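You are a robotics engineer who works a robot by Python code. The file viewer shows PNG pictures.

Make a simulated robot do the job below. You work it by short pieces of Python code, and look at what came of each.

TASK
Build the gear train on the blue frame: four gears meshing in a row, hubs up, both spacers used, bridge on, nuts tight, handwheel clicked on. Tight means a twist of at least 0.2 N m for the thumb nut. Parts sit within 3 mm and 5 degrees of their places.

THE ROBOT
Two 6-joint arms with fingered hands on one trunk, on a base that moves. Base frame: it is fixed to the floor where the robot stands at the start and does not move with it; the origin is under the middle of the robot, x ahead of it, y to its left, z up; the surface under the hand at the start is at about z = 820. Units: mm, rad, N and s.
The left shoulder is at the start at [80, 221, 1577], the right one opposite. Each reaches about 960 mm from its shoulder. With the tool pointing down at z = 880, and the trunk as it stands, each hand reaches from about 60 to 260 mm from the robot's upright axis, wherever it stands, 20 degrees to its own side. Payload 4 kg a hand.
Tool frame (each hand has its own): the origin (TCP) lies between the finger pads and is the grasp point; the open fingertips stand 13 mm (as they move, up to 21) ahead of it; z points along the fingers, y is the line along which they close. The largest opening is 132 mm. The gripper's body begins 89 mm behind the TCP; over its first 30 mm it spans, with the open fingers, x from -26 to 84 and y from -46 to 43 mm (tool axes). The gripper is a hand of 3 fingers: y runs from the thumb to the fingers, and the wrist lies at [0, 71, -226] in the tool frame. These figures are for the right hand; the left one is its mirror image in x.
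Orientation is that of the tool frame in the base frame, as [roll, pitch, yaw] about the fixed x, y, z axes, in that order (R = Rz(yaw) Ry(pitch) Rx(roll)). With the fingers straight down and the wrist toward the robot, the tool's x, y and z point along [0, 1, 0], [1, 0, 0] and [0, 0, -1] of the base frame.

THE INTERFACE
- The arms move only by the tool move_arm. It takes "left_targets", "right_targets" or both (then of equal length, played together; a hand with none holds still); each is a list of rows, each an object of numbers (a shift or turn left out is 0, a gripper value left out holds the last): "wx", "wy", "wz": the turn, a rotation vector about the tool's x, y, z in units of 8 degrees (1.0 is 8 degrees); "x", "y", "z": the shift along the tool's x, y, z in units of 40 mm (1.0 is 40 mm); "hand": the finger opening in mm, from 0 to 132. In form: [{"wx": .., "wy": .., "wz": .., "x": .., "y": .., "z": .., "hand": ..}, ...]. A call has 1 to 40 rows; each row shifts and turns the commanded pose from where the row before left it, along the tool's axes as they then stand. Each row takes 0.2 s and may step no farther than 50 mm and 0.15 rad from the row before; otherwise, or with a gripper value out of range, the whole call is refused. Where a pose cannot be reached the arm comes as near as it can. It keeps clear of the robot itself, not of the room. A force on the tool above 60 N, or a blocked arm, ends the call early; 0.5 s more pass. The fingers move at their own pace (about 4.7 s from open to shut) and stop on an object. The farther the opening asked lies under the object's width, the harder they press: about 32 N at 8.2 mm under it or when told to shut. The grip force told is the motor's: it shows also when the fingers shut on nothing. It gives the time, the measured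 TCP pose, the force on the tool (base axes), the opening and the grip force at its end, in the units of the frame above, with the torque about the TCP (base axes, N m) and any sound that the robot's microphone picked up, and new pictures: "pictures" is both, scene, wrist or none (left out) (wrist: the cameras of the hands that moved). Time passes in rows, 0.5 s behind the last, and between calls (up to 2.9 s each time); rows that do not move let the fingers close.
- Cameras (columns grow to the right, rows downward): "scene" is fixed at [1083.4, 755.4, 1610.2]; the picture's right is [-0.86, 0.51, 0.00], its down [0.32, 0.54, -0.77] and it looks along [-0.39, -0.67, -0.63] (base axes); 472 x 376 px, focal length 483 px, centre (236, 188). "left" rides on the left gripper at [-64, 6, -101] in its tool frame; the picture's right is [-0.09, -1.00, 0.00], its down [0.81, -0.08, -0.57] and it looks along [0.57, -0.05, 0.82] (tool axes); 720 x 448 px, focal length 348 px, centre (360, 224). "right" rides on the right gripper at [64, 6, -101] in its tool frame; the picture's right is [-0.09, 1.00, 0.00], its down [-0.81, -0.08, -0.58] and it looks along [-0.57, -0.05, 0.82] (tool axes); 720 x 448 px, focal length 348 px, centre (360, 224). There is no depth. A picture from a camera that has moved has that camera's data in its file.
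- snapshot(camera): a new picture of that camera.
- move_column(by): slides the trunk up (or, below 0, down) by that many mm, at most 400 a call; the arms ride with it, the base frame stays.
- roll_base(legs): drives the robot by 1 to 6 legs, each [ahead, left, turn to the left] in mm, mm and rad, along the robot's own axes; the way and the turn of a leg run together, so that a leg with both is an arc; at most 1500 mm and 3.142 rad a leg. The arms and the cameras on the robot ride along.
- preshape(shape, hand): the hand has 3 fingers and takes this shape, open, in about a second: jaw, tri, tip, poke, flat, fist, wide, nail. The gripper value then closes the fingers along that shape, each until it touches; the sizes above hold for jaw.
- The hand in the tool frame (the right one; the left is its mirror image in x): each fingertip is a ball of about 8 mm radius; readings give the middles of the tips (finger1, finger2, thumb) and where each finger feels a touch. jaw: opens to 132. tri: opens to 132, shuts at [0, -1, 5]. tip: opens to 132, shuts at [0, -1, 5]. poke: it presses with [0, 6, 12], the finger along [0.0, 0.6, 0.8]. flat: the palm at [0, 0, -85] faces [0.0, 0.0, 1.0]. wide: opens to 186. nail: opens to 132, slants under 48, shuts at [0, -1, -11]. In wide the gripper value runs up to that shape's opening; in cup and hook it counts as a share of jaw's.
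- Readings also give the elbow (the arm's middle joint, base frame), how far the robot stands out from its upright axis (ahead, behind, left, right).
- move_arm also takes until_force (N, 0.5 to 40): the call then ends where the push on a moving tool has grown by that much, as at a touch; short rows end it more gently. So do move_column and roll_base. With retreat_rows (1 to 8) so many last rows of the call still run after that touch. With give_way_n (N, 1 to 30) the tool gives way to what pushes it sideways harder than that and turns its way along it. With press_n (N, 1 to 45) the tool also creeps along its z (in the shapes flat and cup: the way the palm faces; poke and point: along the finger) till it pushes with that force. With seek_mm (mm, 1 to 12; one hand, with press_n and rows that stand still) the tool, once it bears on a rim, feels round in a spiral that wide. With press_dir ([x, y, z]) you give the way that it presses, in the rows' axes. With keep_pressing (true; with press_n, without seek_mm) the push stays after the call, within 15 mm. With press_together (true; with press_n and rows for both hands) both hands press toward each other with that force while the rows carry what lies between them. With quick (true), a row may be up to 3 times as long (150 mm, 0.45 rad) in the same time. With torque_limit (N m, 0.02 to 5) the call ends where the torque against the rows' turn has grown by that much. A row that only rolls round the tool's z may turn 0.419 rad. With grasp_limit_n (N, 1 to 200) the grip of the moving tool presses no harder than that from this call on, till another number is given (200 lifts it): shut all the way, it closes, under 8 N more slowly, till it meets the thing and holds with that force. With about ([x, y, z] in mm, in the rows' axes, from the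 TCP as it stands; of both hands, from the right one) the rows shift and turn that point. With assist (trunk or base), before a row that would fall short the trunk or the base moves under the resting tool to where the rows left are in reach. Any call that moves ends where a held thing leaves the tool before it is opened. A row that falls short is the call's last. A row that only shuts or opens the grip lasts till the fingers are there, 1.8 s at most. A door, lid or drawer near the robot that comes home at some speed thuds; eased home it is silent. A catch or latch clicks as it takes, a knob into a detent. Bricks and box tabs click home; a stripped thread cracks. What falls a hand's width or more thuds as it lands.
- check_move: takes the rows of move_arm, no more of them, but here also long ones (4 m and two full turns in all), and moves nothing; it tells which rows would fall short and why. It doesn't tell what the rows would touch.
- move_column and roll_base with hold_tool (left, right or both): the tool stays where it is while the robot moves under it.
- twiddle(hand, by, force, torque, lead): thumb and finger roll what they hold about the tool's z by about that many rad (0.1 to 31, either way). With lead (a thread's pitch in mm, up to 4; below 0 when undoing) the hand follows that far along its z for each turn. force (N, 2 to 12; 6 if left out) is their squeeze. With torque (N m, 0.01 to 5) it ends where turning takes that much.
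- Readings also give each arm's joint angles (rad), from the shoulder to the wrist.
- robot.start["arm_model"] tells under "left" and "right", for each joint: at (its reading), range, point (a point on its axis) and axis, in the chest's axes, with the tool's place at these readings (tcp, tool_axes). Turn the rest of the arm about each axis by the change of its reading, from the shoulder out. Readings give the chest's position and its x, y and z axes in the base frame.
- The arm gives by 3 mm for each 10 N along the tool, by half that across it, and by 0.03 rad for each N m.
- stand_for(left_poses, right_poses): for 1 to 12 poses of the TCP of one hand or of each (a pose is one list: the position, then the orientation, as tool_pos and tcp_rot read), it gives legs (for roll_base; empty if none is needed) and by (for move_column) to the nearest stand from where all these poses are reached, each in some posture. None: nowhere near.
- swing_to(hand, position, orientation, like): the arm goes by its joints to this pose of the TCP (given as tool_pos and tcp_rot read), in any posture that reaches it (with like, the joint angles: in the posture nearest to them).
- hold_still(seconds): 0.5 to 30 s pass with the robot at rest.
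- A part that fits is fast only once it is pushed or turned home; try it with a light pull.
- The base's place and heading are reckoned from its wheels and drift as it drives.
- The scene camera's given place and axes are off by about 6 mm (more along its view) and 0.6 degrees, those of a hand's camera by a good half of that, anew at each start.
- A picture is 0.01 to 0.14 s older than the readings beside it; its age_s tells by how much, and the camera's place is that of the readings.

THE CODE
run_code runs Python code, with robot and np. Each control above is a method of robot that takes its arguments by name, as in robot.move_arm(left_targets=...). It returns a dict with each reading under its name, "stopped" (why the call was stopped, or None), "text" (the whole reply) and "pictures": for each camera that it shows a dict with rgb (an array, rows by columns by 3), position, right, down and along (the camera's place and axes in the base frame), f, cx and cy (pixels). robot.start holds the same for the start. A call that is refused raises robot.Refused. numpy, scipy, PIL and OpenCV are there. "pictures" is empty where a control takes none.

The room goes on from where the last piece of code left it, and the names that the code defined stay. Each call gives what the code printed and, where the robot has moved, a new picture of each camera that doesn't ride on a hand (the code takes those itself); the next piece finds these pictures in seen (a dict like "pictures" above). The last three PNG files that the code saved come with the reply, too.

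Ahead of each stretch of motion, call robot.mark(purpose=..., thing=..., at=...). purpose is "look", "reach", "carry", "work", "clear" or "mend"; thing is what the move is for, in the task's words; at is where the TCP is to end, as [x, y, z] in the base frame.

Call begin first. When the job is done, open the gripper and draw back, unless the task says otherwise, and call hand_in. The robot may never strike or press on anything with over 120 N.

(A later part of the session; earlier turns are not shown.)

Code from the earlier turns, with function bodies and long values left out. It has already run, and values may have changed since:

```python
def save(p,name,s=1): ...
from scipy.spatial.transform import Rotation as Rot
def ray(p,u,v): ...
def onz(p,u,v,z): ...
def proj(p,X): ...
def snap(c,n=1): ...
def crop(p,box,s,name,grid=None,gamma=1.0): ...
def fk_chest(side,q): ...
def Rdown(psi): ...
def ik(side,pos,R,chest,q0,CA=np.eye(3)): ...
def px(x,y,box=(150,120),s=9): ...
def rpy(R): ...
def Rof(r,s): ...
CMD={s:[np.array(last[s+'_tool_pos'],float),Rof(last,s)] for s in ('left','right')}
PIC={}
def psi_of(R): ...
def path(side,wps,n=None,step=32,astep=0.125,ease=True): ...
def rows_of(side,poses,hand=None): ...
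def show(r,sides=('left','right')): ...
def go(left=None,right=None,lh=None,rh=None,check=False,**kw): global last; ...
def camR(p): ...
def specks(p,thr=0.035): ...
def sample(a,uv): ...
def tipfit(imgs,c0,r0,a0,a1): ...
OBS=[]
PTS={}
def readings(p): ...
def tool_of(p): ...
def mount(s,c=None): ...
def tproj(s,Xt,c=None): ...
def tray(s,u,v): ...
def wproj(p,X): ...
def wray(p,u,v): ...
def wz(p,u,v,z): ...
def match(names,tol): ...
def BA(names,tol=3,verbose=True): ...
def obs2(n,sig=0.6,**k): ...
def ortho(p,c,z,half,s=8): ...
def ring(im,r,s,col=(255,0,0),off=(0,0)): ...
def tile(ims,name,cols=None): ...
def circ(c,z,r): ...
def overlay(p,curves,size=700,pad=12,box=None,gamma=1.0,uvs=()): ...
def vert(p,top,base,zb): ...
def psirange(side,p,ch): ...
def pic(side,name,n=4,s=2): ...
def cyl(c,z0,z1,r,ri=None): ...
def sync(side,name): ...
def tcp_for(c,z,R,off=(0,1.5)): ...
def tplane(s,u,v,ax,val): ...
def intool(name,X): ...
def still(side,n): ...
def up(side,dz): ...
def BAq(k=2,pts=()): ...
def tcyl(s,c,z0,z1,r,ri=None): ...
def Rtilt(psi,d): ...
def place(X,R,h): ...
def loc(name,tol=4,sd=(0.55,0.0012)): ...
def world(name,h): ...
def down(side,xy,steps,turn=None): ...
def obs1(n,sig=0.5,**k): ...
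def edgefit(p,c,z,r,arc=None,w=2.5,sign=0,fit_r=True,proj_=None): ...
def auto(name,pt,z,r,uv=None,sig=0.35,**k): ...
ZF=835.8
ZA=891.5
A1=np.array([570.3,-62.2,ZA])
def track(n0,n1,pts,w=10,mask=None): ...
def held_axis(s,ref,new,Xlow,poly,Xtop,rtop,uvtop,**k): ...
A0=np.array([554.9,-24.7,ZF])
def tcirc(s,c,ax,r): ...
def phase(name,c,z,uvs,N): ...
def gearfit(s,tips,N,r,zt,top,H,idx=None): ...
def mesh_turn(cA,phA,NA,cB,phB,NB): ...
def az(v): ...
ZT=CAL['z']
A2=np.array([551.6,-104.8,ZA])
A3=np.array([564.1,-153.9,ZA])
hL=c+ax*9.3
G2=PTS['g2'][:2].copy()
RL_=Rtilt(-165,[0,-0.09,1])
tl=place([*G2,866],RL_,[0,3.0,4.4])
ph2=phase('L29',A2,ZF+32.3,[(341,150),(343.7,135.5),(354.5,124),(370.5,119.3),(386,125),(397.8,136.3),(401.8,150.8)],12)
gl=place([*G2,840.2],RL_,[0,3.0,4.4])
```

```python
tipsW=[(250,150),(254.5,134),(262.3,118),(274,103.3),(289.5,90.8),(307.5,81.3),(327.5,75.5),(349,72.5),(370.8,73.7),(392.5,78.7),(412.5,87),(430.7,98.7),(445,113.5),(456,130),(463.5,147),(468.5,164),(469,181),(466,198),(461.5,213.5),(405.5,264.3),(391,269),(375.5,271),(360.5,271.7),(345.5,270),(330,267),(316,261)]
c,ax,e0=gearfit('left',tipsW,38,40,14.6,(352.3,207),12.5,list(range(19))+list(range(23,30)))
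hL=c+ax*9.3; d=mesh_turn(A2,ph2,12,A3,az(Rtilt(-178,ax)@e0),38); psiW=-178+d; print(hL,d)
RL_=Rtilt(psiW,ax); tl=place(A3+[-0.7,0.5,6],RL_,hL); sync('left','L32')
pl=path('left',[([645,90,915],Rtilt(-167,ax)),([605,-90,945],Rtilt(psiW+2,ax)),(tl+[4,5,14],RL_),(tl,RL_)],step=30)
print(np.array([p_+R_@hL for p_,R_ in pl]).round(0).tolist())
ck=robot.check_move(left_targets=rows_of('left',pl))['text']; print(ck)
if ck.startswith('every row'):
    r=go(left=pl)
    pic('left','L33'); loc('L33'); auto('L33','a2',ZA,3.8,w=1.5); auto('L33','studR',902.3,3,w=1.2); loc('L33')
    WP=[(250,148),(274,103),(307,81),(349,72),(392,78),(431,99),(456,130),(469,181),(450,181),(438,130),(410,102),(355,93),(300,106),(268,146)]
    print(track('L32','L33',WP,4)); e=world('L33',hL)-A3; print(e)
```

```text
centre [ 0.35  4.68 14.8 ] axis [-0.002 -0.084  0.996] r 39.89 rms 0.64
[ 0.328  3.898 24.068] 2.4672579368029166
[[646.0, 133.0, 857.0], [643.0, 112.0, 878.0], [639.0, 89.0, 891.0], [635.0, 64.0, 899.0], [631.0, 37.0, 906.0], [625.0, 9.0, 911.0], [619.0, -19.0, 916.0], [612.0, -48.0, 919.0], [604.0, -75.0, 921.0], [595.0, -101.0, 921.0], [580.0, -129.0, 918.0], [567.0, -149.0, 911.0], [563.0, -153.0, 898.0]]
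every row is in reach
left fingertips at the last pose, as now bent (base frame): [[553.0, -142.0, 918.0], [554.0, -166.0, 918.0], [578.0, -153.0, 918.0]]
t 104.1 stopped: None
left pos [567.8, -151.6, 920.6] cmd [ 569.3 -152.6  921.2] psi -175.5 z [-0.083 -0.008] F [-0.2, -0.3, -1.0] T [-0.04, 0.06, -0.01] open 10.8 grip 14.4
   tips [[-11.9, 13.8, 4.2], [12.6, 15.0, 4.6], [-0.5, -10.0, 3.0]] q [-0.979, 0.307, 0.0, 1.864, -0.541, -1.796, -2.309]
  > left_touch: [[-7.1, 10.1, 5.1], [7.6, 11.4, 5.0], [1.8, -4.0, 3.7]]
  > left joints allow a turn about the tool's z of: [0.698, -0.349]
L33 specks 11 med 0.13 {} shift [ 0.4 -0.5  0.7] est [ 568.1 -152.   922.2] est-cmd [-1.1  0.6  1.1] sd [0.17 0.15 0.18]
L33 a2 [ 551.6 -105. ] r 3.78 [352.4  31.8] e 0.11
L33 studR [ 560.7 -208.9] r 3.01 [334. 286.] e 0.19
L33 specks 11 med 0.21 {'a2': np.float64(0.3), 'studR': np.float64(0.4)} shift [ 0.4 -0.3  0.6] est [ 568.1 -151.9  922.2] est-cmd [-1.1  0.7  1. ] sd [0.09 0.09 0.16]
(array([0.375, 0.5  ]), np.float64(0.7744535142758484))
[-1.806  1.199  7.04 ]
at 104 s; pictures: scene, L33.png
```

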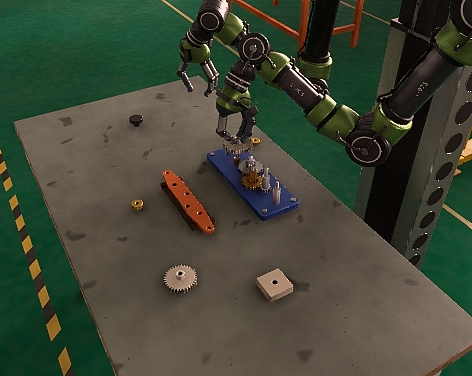

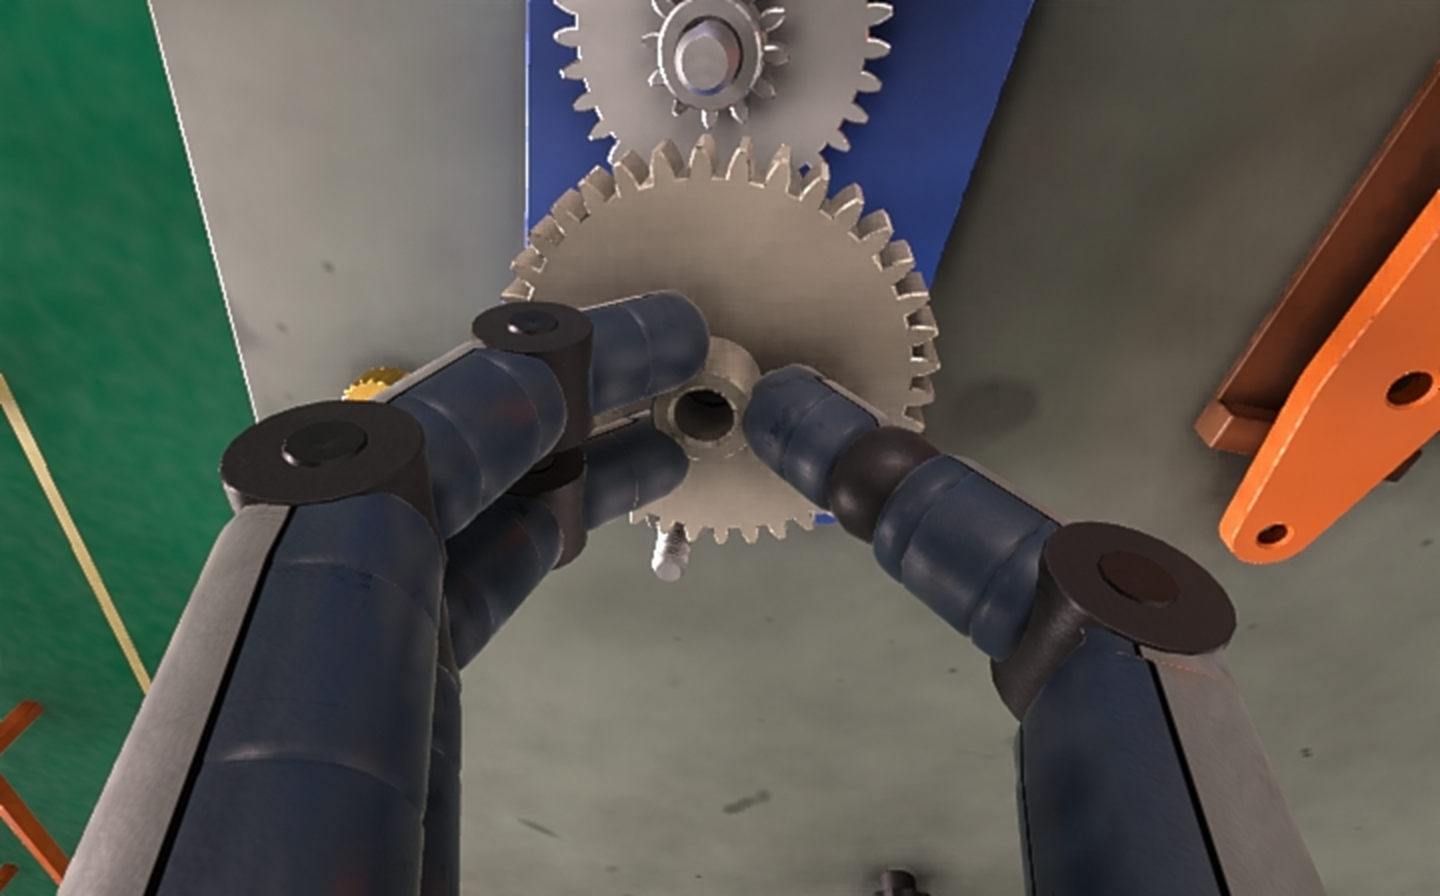

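```python
ph2b=phase('L33',A2,ZF+32.3,np.array([(641,38),(647,81),(671,116),(708,128),(746,123),(776,96),(789,56),(785,12)])/2,12); print(ph2b)
psiW+=mesh_turn(A2,(ph2+ph2b)/2,12,A3,az(Rtilt(psiW,ax)@e0),38); RL_=Rtilt(psiW,ax); hL=hL+[0.15,-0.15,0]
sync('left','L33'); r=go(left=path('left',[(place(A3+[0,0,2.5],RL_,hL),RL_)],n=2))
pic('left','L34',s=0); loc('L34'); auto('L34','a2',ZA,3.8,w=1.5); auto('L34','studR',902.3,3,w=1.2); loc('L34'); e=world('L34',hL)-A3; print(e)
if np.linalg.norm(e[:2])<1.2:
    sync('left','L34'); r=go(left=down('left',-0.7*e,[e[2]-1]+[2]*5+[3]*4+[2]*7),until_force=5)
    pic('left','L35',s=1); loc('L35'); print(world('L35',hL))
```

```text
r [14.5 14.8 14.9 13.9 13.9 13.9 13.7 13.9] ang [-177.2 -148.5 -118.6  -87.8  -55.7  -24.3    5.8   35.7] fit 0.93
3.6596125778378332
t 104.9 stopped: None
left pos [569.1, -154.3, 917.9] cmd [ 569.8 -152.9  917.7] psi -175.5 z [-0.083 -0.01 ] F [0.5, 0.1, -0.5] T [0.02, -0.04, -0.01] open 10.3 grip 14.2
   tips [[-12.0, 12.6, 5.2], [12.0, 14.1, 5.3], [-0.5, -10.0, 3.0]] q [-0.977, 0.307, 0.0, 1.85, -0.539, -1.782, -2.302]
  > left_touch: [[-7.2, 9.9, 6.1], [7.6, 11.4, 4.5], [0.6, -4.1, 4.7]]
  > left joints allow a turn about the tool's z of: [0.698, -0.349]
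L34 specks 11 med 0.10 {} shift [ 0.4  0.3 -0. ] est [ 569.7 -153.9  917.7] est-cmd [-0.1 -1.   0. ] sd [0.16 0.15 0.19]
L34 a2 [ 551.5 -105. ] r 3.80 [346.4  25.5] e 0.10
L34 studR [ 560.8 -208.9] r 3.05 [329.9 289.5] e 0.19
L34 specks 11 med 0.14 {'a2': np.float64(0.2), 'studR': np.float64(0.2)} shift [ 0.4  0.4 -0.1] est [ 569.8 -153.7  917.6] est-cmd [-0.  -0.8 -0. ] sd [0.08 0.09 0.16]
[ 0.003 -0.839  2.453]
t 109.1 stopped: stopped in row 17 (left hand): the force on the tool changed by as much as was asked; the commanded pose now lies on the row's line, as far along as the tool got
left pos [570.0, -153.3, 883.4] cmd [ 569.8 -153.1  880.2] psi -175.5 z [-0.083 -0.01 ] F [-1.4, 1.4, 0.3] T [0.0, -0.03, -0.03] open 10.3 grip 13.5
   tips [[-12.0, 12.6, 5.2], [12.1, 14.7, 5.3], [-0.5, -10.0, 3.0]] q [-0.977, 0.267, 0.0, 1.796, -0.531, -1.702, -2.255]
  > left_touch: [[-6.8, 10.3, 5.2], [7.5, 11.0, 4.2], [0.6, -4.7, 4.6]]
  > left joints allow a turn about the tool's z of: [0.698, -0.524]
  > stopped in row 17 (left hand): the force on the tool changed by as much as was asked; the commanded pose now lies on the row's line, as far along as the tool got
L35 specks 7 med 0.27 {} shift [ 0.9 -0.3  0.3] est [ 569.7 -153.   883.1] est-cmd [-0.1  0.1  2.9] sd [0.21 0.24 0.28]
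[ 563.993 -153.983  859.38 ]
at 109 s; pictures: scene, L35.png
```

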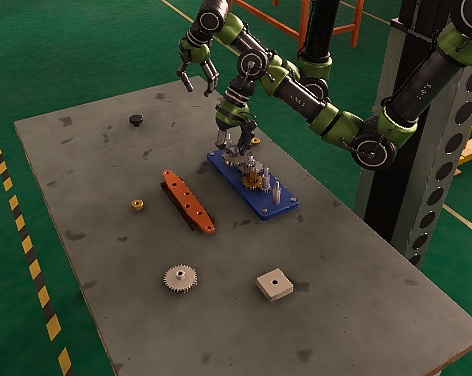

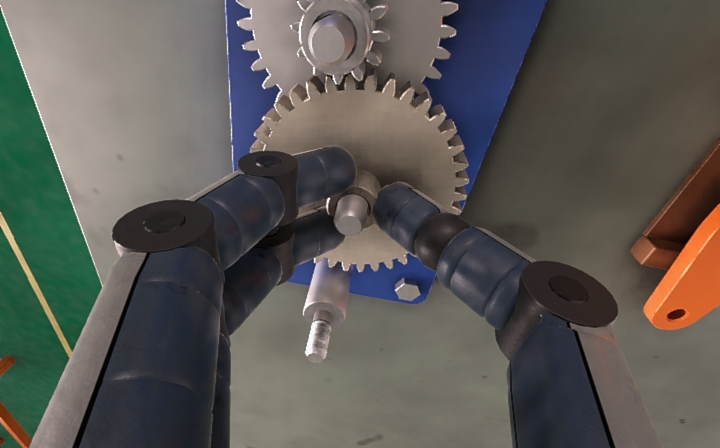

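```python
sync('left','L35')
robot.mark(purpose='clear',thing='large white gear',at=(CMD['left'][0]+[0,0,42]).tolist())
r=go(left=still('left',2)+path('left',[up('left',42)],n=3),lh=[30,30,30,40,66])
pic('left','L36',s=0); loc('L36'); auto('L36','a2',ZA,3.8,w=1.5); auto('L36','a3',ZA,3.8,w=1.5); auto('L36','studR',902.3,3,w=1.2); loc('L36')
BC=(PTS['bR']+PTS['bL'])/2; print(BC)
RL_=Rtilt(-180,[0,-0.03,1]); tl=place([*BC[:2],885],RL_,[0,0,4.4])
robot.mark(purpose='reach',thing='bridge',at=(tl-[0,0,49]).tolist())
pl=path('left',[([660,-118,922],Rtilt(-178,[0,-0.05,1])),(tl,RL_)])
ck=robot.check_move(left_targets=rows_of('left',pl))['text']; print(ck)
if ck.startswith('every row'):
    r=go(left=pl,lh=66); pic('left','L37'); loc('L37')
tile([overlay(PIC['L36'],[circ(A3,868,40),circ(A3,880.5,9),circ(A2,880,9)],900),ortho(PIC['R2'],BC,840,140,3)],'a.png')
```

```text
t 111.4 stopped: None
left pos [570.1, -153.7, 923.8] cmd [ 569.7 -153.   925.1] psi -175.6 z [-0.081 -0.011] F [-0.6, 0.1, -0.2] T [0.02, 0.02, 0.03] open 64.9 grip 0.0
   tips [[-12.0, 39.8, 4.9], [12.5, 40.2, 5.3], [0.5, -41.5, 4.0]] q [-0.977, 0.314, 0.0, 1.861, -0.541, -1.798, -2.311]
  > left joints allow a turn about the tool's z of: [0.698, -0.349]
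L36 specks 9 med 0.12 {} shift [0.3 0.  0.4] est [ 570.1 -153.7  924.5] est-cmd [ 0.4 -0.7 -0.5] sd [0.25 0.22 0.27]
L36 a2 [ 551.6 -104.8] r 3.78 [348.1  23. ] e 0.12
L36 a3 [ 564.1 -153.8] r 3.75 [360.1 165.7] e 0.11
L36 studR [ 560.8 -208.7] r 3.04 [331.5 278.8] e 0.19
L36 specks 9 med 0.13 {'a2': np.float64(0.1), 'a3': np.float64(0.2), 'studR': np.float64(0.3)} shift [0.3 0.  0.4] est [ 570.  -153.7  924.5] est-cmd [ 0.3 -0.7 -0.5] sd [0.08 0.09 0.19]
[744.961 -88.01  839.949]
every row is in reach
left fingertips at the last pose, as now bent (base frame): [[705.0, -77.0, 885.0], [705.0, -101.0, 885.0], [787.0, -89.0, 883.0]]
t 113.5 stopped: None
left pos [745.7, -88.3, 887.6] cmd [745.1 -88.  889.4] psi -179.8 z [-0.036 -0.003] F [0.3, 0.6, 0.6] T [-0.01, -0.03, 0.02] open 65.3 grip 0.0
   tips [[-12.0, 39.8, 4.9], [11.8, 40.6, 5.4], [0.5, -41.5, 4.0]] q [-0.635, 0.436, 0.0, 1.552, -0.379, -1.436, -2.555]
  > left joints allow a turn about the tool's z of: [0.349, -1.222]
L37 specks 13 med 0.20 {} shift [-0.2 -0.3  0.6] est [745.5 -88.3 887.8] est-cmd [ 0.4 -0.3 -1.6] sd [0.16 0.14 0.18]
at 114 s; pictures: scene, L37.png, a.png
```

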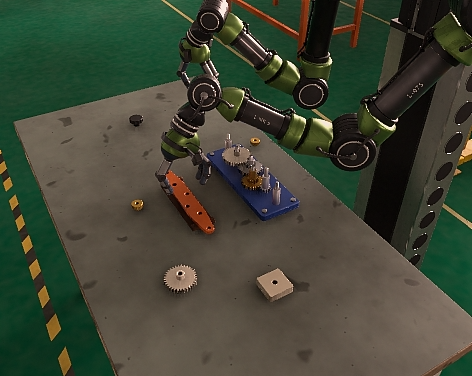

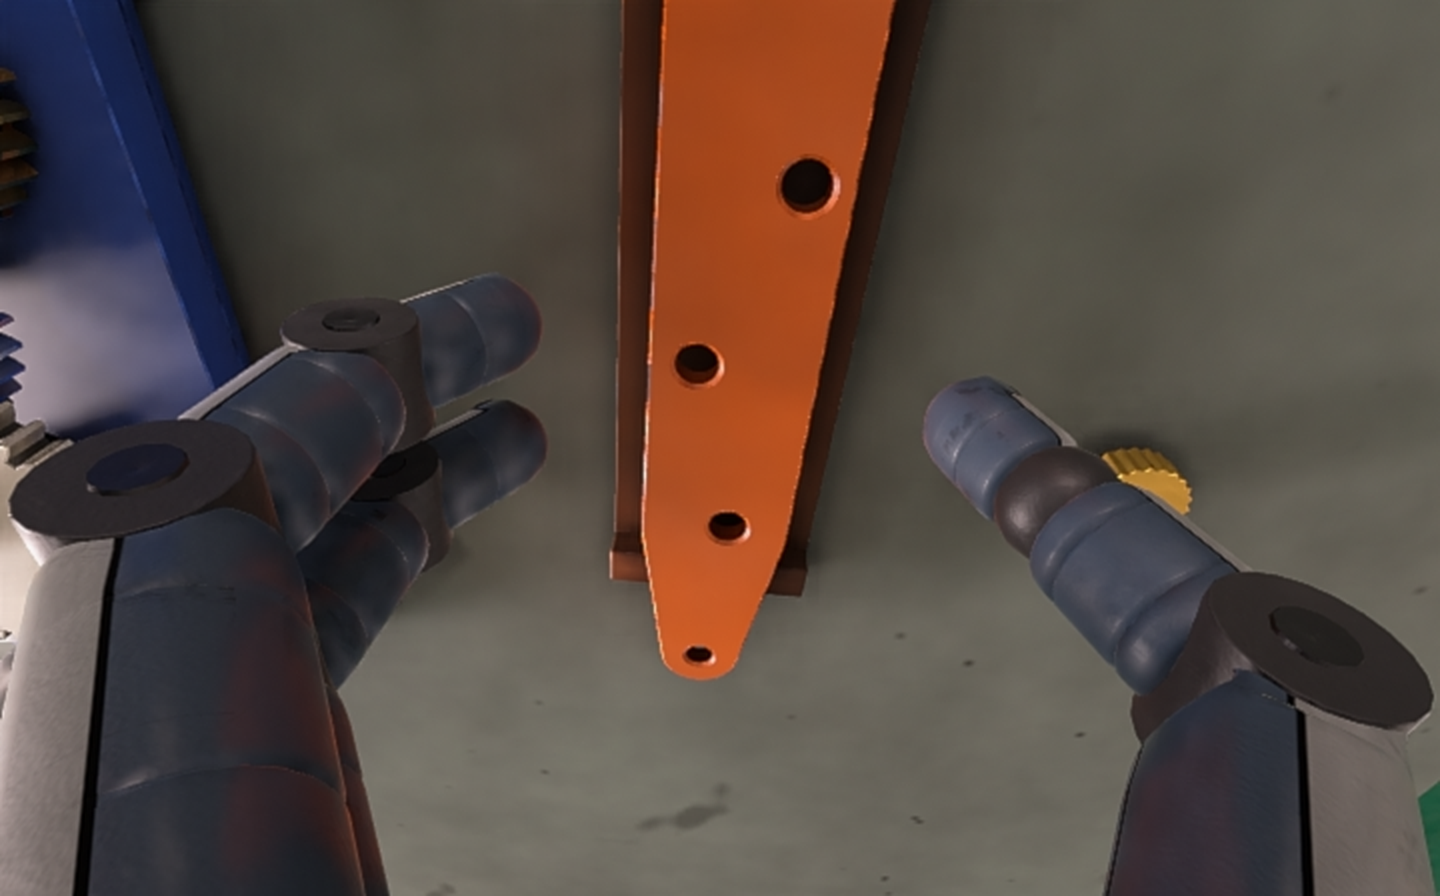

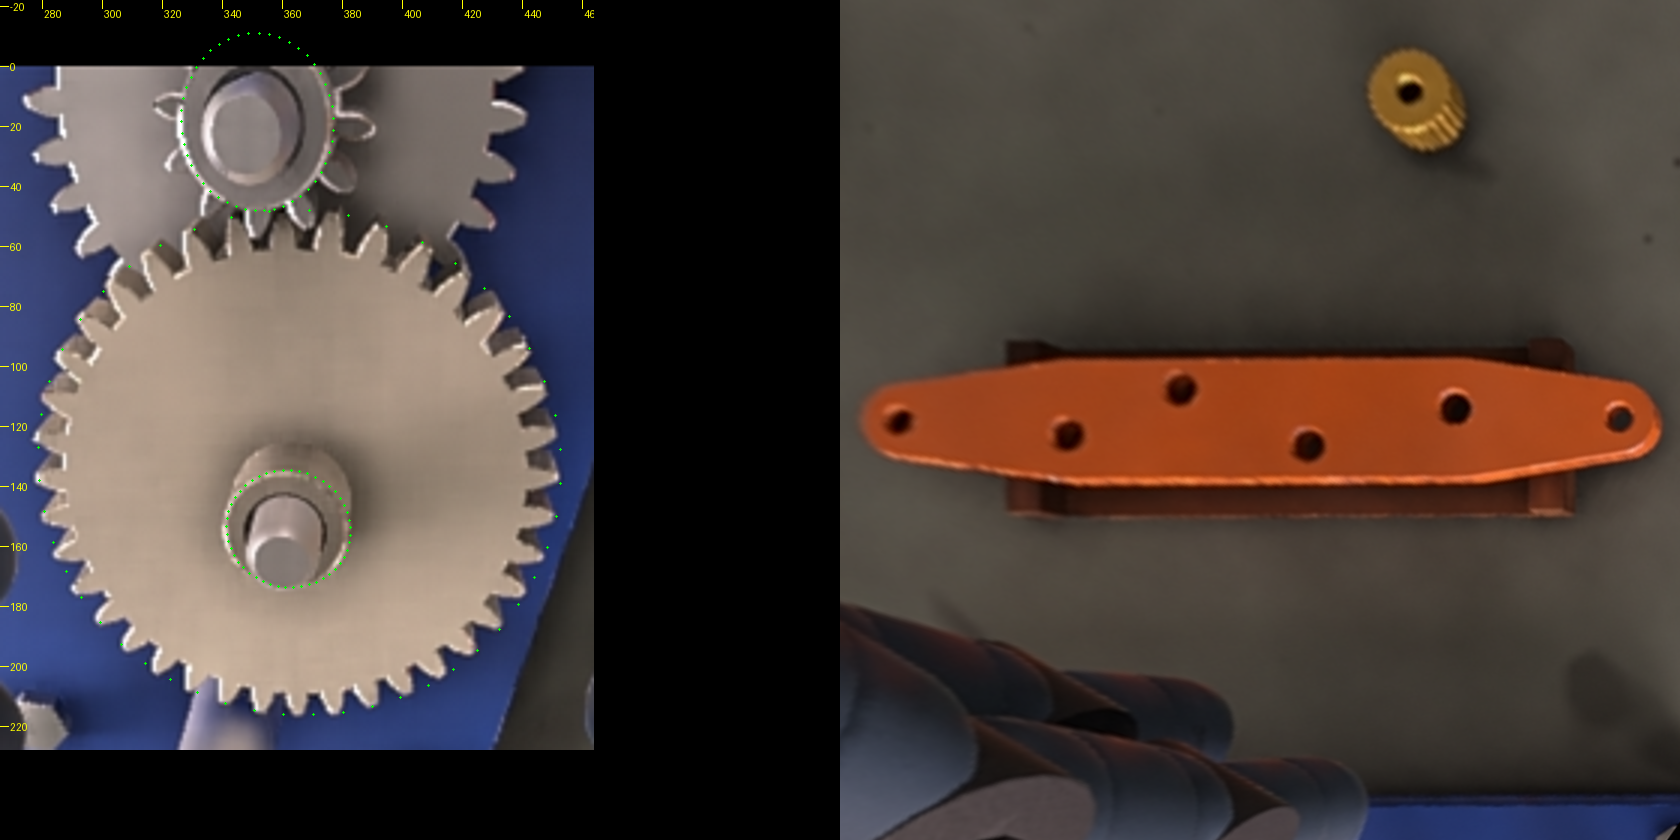

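```python
obs2('L37',b1=(807.5,184.5),b2=(698.5,363.5),b3=(728.5,525.5),bR=(699,654.5)); loc('L37')
p=PIC['L37']
for u,v in [(663,10),(656,250),(648,450),(892,10),(846,250),(806,450)]: print(wz(p,u/2,v/2,840).round(1))
ims=[]
for n,k in (('R7','bR'),('L7','bL'),('L13','bL'),('R22','bL')):
    ims.append(overlay(PIC[n],[circ(PTS[k],840.5,12),circ(PTS[k],832.5,12),circ(PTS[k],840.5,5.3)],420,pad=8))
for k in ('b1','b2','b3'): ims.append(overlay(p,[circ(PTS[k],840.5,6.5),circ(PTS[k],839.3,5.3)],420,pad=8))
ims.append(overlay(PIC['L33'],[np.array([[717,-183,z] for z in np.arange(820.5,833,2)]),np.array([[717,-170,z] for z in np.arange(820.5,833,2)])],420,pad=20,gamma=0.6))
tile(ims,'a.png',4)
```

```text
L37 specks 13 med 0.18 {'b1': np.float64(1.5), 'b2': np.float64(1.4), 'b3': np.float64(1.4), 'bR': np.float64(0.6)} shift [-0.3 -0.5  0.9] est [745.3 -88.5 888. ] est-cmd [ 0.2 -0.5 -1.4] sd [0.13 0.13 0.17]
[724.8 -34.6 840. ]
[725.6 -77.8 840. ]
[ 726.  -129.9  840. ]
[764.7 -30.5 840. ]
[765.4 -73.3 840. ]
[ 765.8 -124.8  840. ]
at 114 s; pictures: a.png
```

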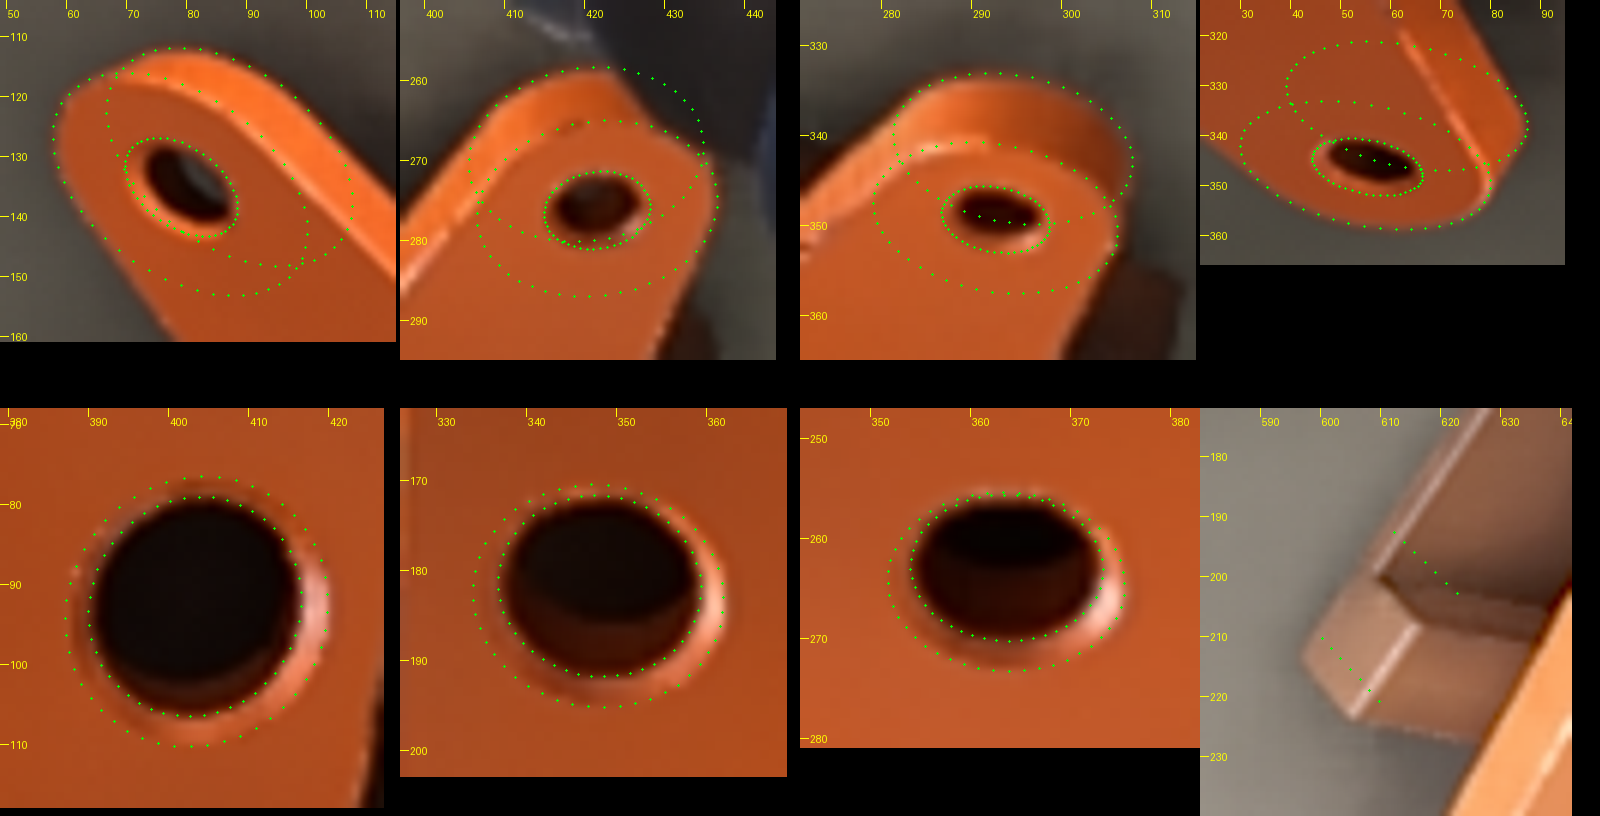

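```python
OBS[:]=[o for o in OBS if o[0]!='L37']; loc('L37')
RL_=Rtilt(-179.65,[0,-0.035,1]); gl=place([745.3,-88,836.4],RL_,[0,0,4.2]); sync('left','L37')
r=go(left=path('left',[(gl,RL_)],n=4),lh=52)
pic('left','L38',s=0); loc('L38'); e=tool_of(PIC['L38'])[0]-gl; print(e)
sync('left','L38')
r=go(left=[(gl,RL_)]*3,lh=[46,0,0],grasp_limit_n=24)
pic('left','L39',s=1); loc('L39')
if 33<r['left_opening']<43:
    robot.mark(purpose='carry',thing='bridge',at=[560,-88.6,890])
    r=go(left=down('left',[0,0],[-2,-5,-9,-10]))
    pic('left','L40'); loc('L40')
```

```text
L37 specks 13 med 0.20 {} shift [-0.2 -0.3  0.6] est [745.5 -88.3 887.8] est-cmd [ 0.4 -0.3 -1.6] sd [0.16 0.14 0.18]
t 114.8 stopped: None
left pos [744.7, -89.6, 840.2] cmd [745.4 -88.  840.6] psi -179.7 z [-0.036 -0.002] F [0.2, 0.9, -0.5] T [-0.01, 0.0, -0.03] open 52.0 grip 0.1
   tips [[-11.8, 33.5, 4.9], [11.9, 33.8, 4.9], [0.1, -34.6, 3.8]] q [-0.635, 0.405, 0.0, 1.459, -0.387, -1.321, -2.506]
  > left joints allow a turn about the tool's z of: [0.349, -1.396]
L38 specks 4 med 0.10 {} shift [ 0.7  0.2 -0.3] est [745.8 -88.2 841.4] est-cmd [ 0.3 -0.2  0.8] sd [0.22 0.32 0.25]
[ 0.328 -0.154  0.786]
t 116.9 stopped: None
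left pos [745.7, -87.7, 839.9] cmd [745.4 -88.  840.6] psi 179.9 z [-0.033  0.009] F [0.2, -0.5, -0.3] T [0.01, 0.03, -0.01] open 36.6 grip 24.2
   tips [[-11.4, 25.1, 6.0], [11.6, 24.9, 5.1], [-0.2, -26.3, 3.1]] q [-0.637, 0.403, 0.0, 1.457, -0.393, -1.319, -2.515]
  > left_mean force: [0.13, -0.24, 0.19]
  > left_touch: [[-11.9, 20.4, 4.6], [11.3, 19.8, 5.3], [0.1, -20.2, 3.3]]
  > right_mean force: [0.03, 0.09, -0.1]
  > left joints allow a turn about the tool's z of: [0.349, -1.396]
L39 specks 4 med 0.08 {} shift [ 0.4 -0.1  0.8] est [745.4 -87.5 840.3] est-cmd [-0.   0.5 -0.3] sd [0.22 0.31 0.25]
t 118.2 stopped: None
left pos [744.0, -88.7, 866.2] cmd [745.4 -88.  866.6] psi 179.9 z [-0.034  0.004] F [-0.7, -0.1, -1.9] T [0.01, 0.0, 0.03] open 36.6 grip 24.0
   tips [[-11.4, 25.1, 6.0], [11.6, 24.9, 5.1], [-0.2, -26.3, 3.1]] q [-0.639, 0.419, 0.0, 1.511, -0.387, -1.382, -2.541]
  > left_touch: [[-11.6, 20.5, 5.5], [11.9, 20.0, 6.4], [-0.4, -20.1, 3.1]]
  > left joints allow a turn about the tool's z of: [0.349, -1.222]
L40 specks 8 med 0.15 {} shift [0.8 0.3 0.2] est [745.4 -87.8 866.5] est-cmd [-0.1  0.2 -0.1] sd [0.18 0.13 0.17]
at 118 s; pictures: scene, L39.png, L40.png
```

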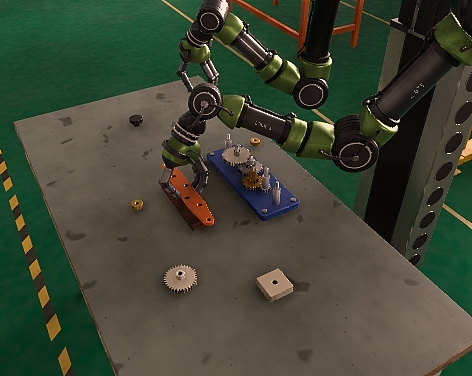

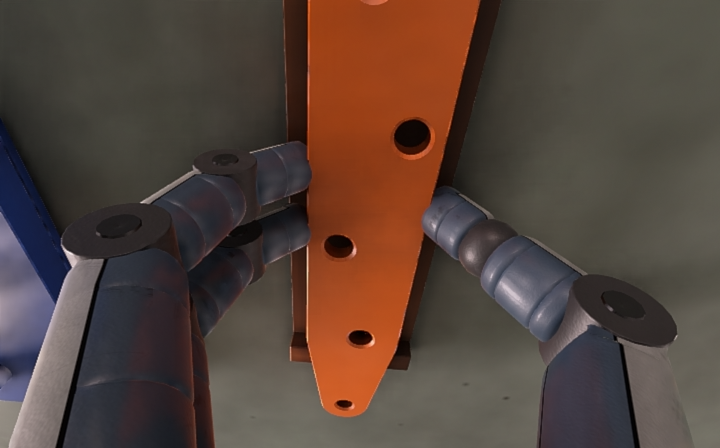

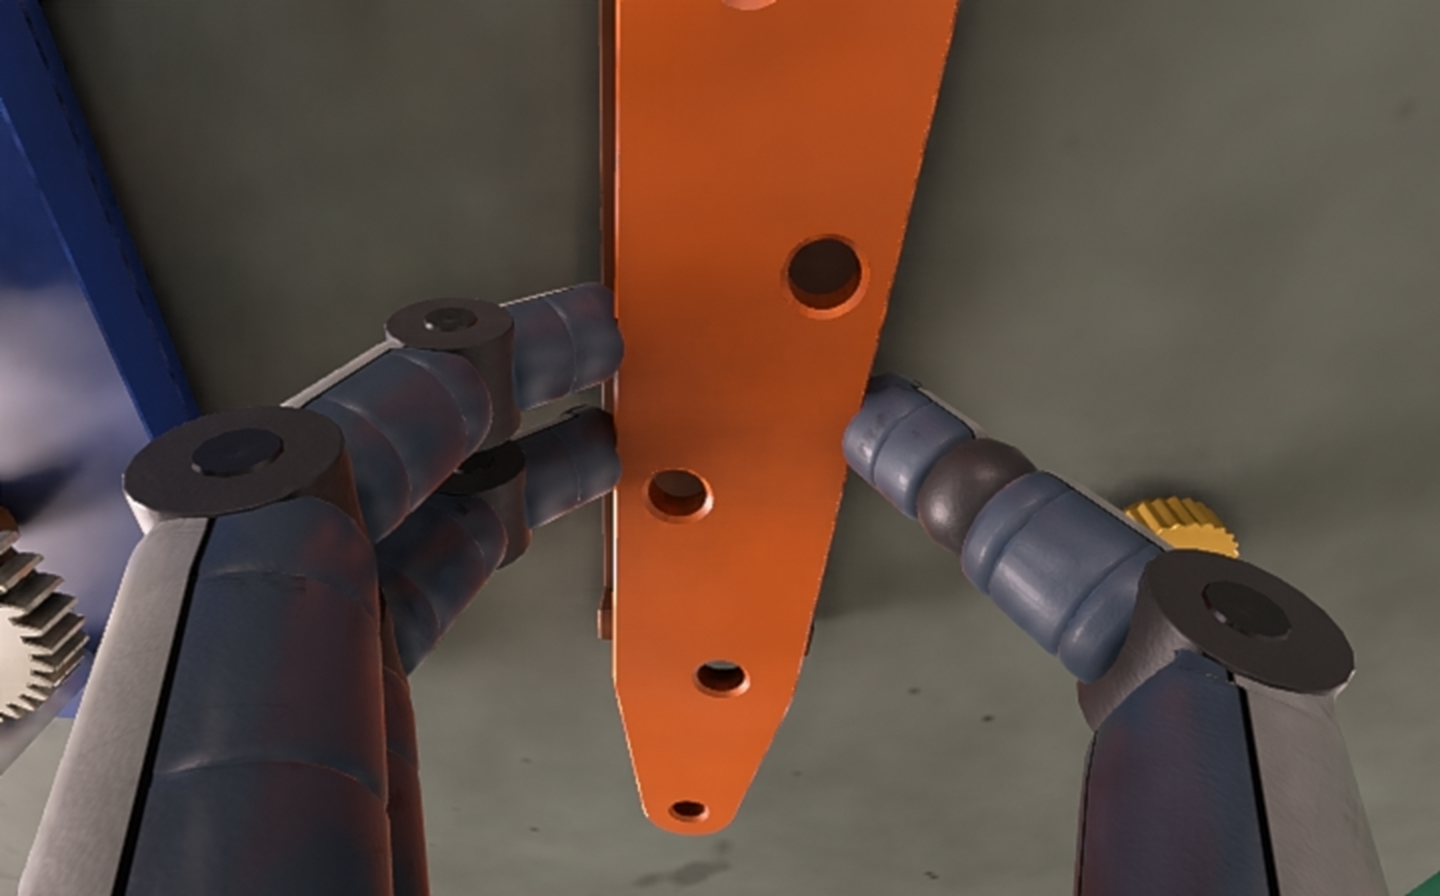

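```python
SR=np.array([560.8,-208.7,902.3]); SL=np.array([559.6,31.4,902.4])
PINS=dict(b1=A1[:2],b2=A2[:2],b3=A3[:2],bR=SR[:2])
H39={}; ims=[]
for k,(u,v),rr,arc in (('b1',(412,135),5.25,None),('b2',(339,245),5.25,None),('b3',(360,337),5.25,(165,375)),('bR',(343.5,404),4.3,(165,375))):
    xy,r_,uv,e=edgefit(PIC['L39'],wz(PIC['L39'],u,v,839.5),839.3,rr,arc=arc,w=2,sign=1); H39[k]=xy; print(k,xy.round(2),round(r_,2),uv.round(1),round(e,2),(xy-PINS[k]).round(2),(PTS[k][:2]-PINS[k]).round(2))
    ims.append(overlay(PIC['L39'],[circ(xy,839.3,r_),circ(xy,840.5,r_+1.2)],380,pad=6))
    U=wproj(PIC['L39'],circ(xy,840.5,9))[::4]; print('   track',track('L39','L40',U,3))
tile(ims,'a.png')
print('b0',PTS['b0'][:2]-A0[:2],'bL',PTS['bL'][:2]-SL[:2])
print('shaft top',edgefit(PIC['R22'],A0,905,4.15,w=2),edgefit(PIC['L19'],A0,905,4.15,w=2))
```

```text
b1 [754.97 -61.45] 5.24 [412.2 137.9] 0.11 [184.67   0.75] [184.81   0.53]
   track (array([-0.125, -0.25 ]), np.float64(0.9578248379284908))
b2 [ 736.02 -104.04] 5.15 [338.7 246.8] 0.11 [184.42   0.76] [184.72   0.55]
   track (array([0.125, 0.   ]), np.float64(0.9353030191105989))
b3 [ 748.54 -153.47] 5.01 [360.5 337.7] 0.09 [184.44   0.43] [184.77   0.6 ]
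   track (array([0. , 0.5]), np.float64(0.8332472545072656))
bR [ 745.24 -208.33] 3.95 [344.6 403.4] 0.11 [184.44   0.37] [184.56   0.51]
   track (array([0.   , 0.625]), np.float64(0.9855597395323276))
b0 [184.819   0.596] bL [184.965   0.771]
shaft top (array([554.599, -23.385]), np.float64(5.152249700433241), array([416.465, 349.026]), np.float64(0.5464988639881792)) (array([554.635, -25.033]), np.float64(4.481996558519585), array([367.977, 173.758]), np.float64(0.2753686248223685))
at 118 s; pictures: a.png
```

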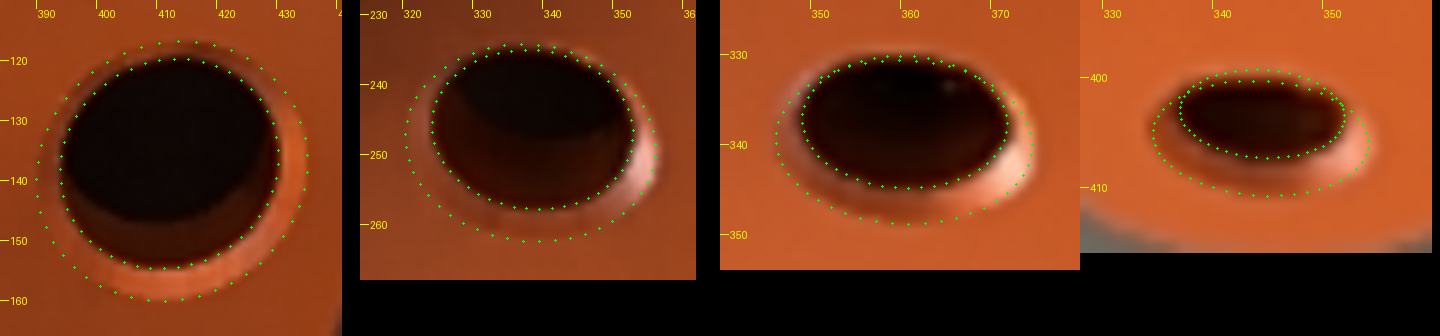

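```python
t39,R39=tool_of(PIC['L39']); RB=Rot.from_euler('z',0.001).as_matrix()@R39
seat=t39+[-184.55,-0.6,50]
HB={k:intool('L39',[*(X[:2]+[184.55+0.001*(X[1]+88),0.6]),832.5]) for k,X in dict(L=SL,S=A0,R=SR,M=(SL+SR)/2).items()}
def berr(n):
    for k,X in dict(L=SL,S=A0,R=SR).items(): W=world(n,HB[k]); print(k,(W-X)[:2].round(2),'z %.1f'%W[2],end=' | ')
    print()
sync('left','L40')
pl=path('left',[(seat+[150,0,22],RB),(seat+[25,0,40],RB),(seat+[0,0,28],RB)],step=26)
print(np.array([p_+R_@HB['M'] for p_,R_ in pl]).round(0).tolist())
ck=robot.check_move(left_targets=rows_of('left',pl))['text']; print(ck)
if ck.startswith('every row'):
    r=go(left=pl); pic('left','L41'); loc('L41'); berr('L41')
```

```text
[[739.0, -88.0, 871.0], [725.0, -89.0, 892.0], [709.0, -89.0, 905.0], [690.0, -89.0, 911.0], [667.0, -89.0, 915.0], [642.0, -89.0, 919.0], [616.0, -89.0, 921.0], [592.0, -89.0, 922.0], [571.0, -89.0, 917.0], [560.0, -89.0, 910.0]]
every row is in reach
left fingertips at the last pose, as now bent (base frame): [[535.0, -77.0, 913.0], [535.0, -101.0, 913.0], [586.0, -89.0, 914.0]]
t 120.9 stopped: None
left pos [560.6, -89.3, 917.7] cmd [560.9 -88.1 918.3] psi 179.9 z [-0.034  0.004] F [0.1, 0.9, -1.4] T [0.01, 0.05, 0.02] open 36.6 grip 24.0
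   tips [[-11.4, 25.1, 6.0], [11.6, 24.9, 5.1], [-0.2, -26.3, 3.1]] q [-0.925, 0.147, 0.0, 2.066, -0.527, -1.745, -2.44]
  > left_touch: [[-11.8, 21.1, 4.9], [12.1, 20.4, 5.1], [0.2, -19.4, 3.1]]
  > left joints allow a turn about the tool's z of: [0.524, -0.524]
L41 specks 7 med 0.09 {} shift [ 0.6  0.1 -0.2] est [561.  -88.4 918. ] est-cmd [ 0.1 -0.4 -0.3] sd [0.29 0.24 0.27]
L [ 0.23 -0.36] z 910.1 | S [ 0.19 -0.36] z 910.1 | R [ 0.07 -0.36] z 910.3 |
at 121 s; pictures: scene, L41.png
```

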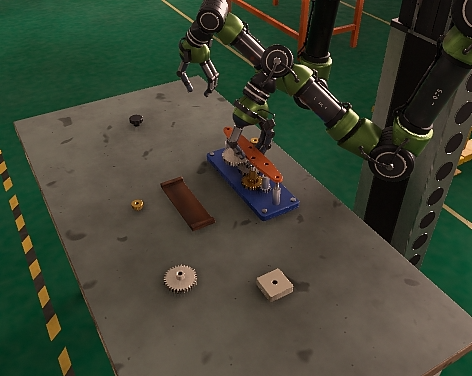

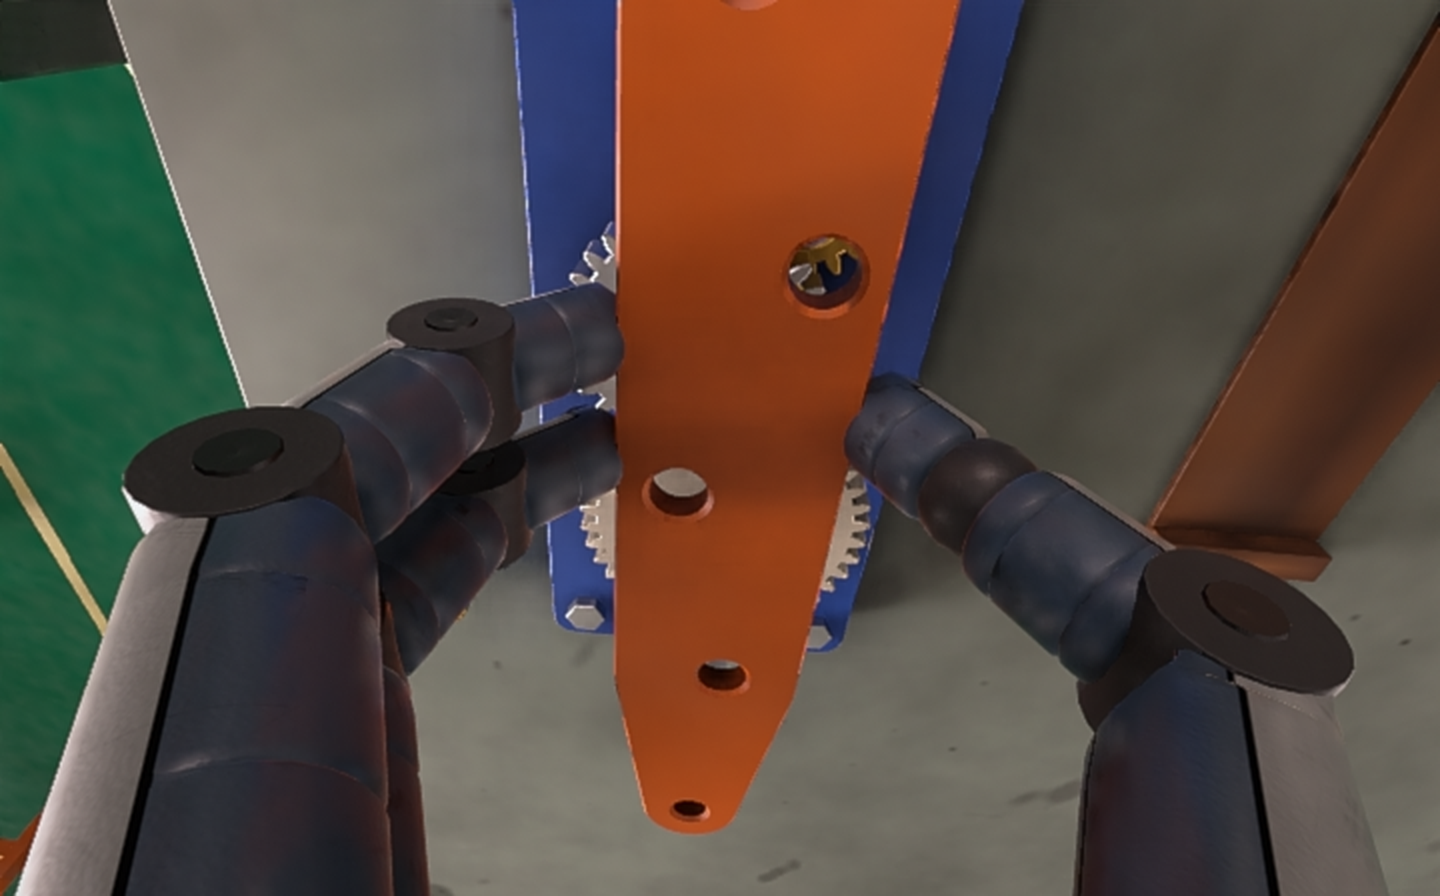

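```python
def bshift(n):
    return np.array([track('L39',n,wproj(PIC['L39'],circ(H39[k],840.5,11))[::4],6)[0] for k in ('b3','bR')])
print(bshift('L41'))
sync('left','L41'); r=go(left=down('left',[-0.3,0.1],[3]+[1.5]*8),until_force=5)
pic('left','L42',s=1); loc('L42'); berr('L42'); b=bshift('L42'); print(b)
if r['stopped'] is None and np.abs(b).max()<3:
    r=go(left=down('left',[0,0],[2]+[1.5]*8),until_force=7)
    pic('left','L43'); loc('L43'); berr('L43'); print(bshift('L43'))
```

```text
[[0.375 0.375]
 [0.5   0.25 ]]
t 123.4 stopped: None
left pos [560.8, -89.0, 903.5] cmd [560.7 -88.3 903. ] psi 179.9 z [-0.034  0.004] F [-0.1, 0.4, -1.4] T [-0.02, -0.01, 0.0] open 36.5 grip 24.1
   tips [[-11.4, 25.1, 6.0], [12.6, 23.4, 5.1], [-0.2, -26.3, 3.1]] q [-0.927, 0.126, 0.0, 2.044, -0.525, -1.709, -2.416]
  > left_touch: [[-11.9, 19.2, 5.3], [12.0, 19.1, 4.6], [-0.4, -21.6, 3.4]]
  > left joints allow a turn about the tool's z of: [0.524, -0.524]
L42 specks 5 med 0.03 {} shift [-0.3  0.2 -0.2] est [560.1 -88.4 902.9] est-cmd [-0.6 -0.  -0.1] sd [0.28 0.28 0.27]
L [-0.65 -0.31] z 894.9 | S [-0.7 -0.3] z 895.0 | R [-0.89 -0.3 ] z 895.3 | 
[[1.75  0.625]
 [1.75  0.75 ]]
t 125.6 stopped: None
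left pos [559.1, -89.0, 890.0] cmd [560.7 -88.3 889. ] psi 179.8 z [-0.034  0.007] F [1.1, 1.2, 0.1] T [0.02, -0.02, 0.04] open 36.4 grip 24.0
   tips [[-12.0, 24.3, 5.2], [12.6, 23.4, 5.1], [0.0, -27.1, 3.0]] q [-0.929, 0.108, 0.0, 2.023, -0.524, -1.676, -2.396]
  > left_touch: [[-12.0, 19.2, 3.5], [12.1, 19.0, 3.6], [-0.4, -20.6, 3.8]]
  > left joints allow a turn about the tool's z of: [0.524, -0.524]
L43 specks 5 med 0.08 {} shift [ 0.3 -0.   0.5] est [559.5 -88.4 890.1] est-cmd [-1.2 -0.   1. ] sd [0.27 0.27 0.26]
L [-1.16 -0.28] z 882.2 | S [-1.24 -0.28] z 882.2 | R [-1.51 -0.28] z 882.3 | 
[[2.75  0.625]
 [1.625 0.25 ]]
at 126 s; pictures: scene, L42.png, L43.png
```

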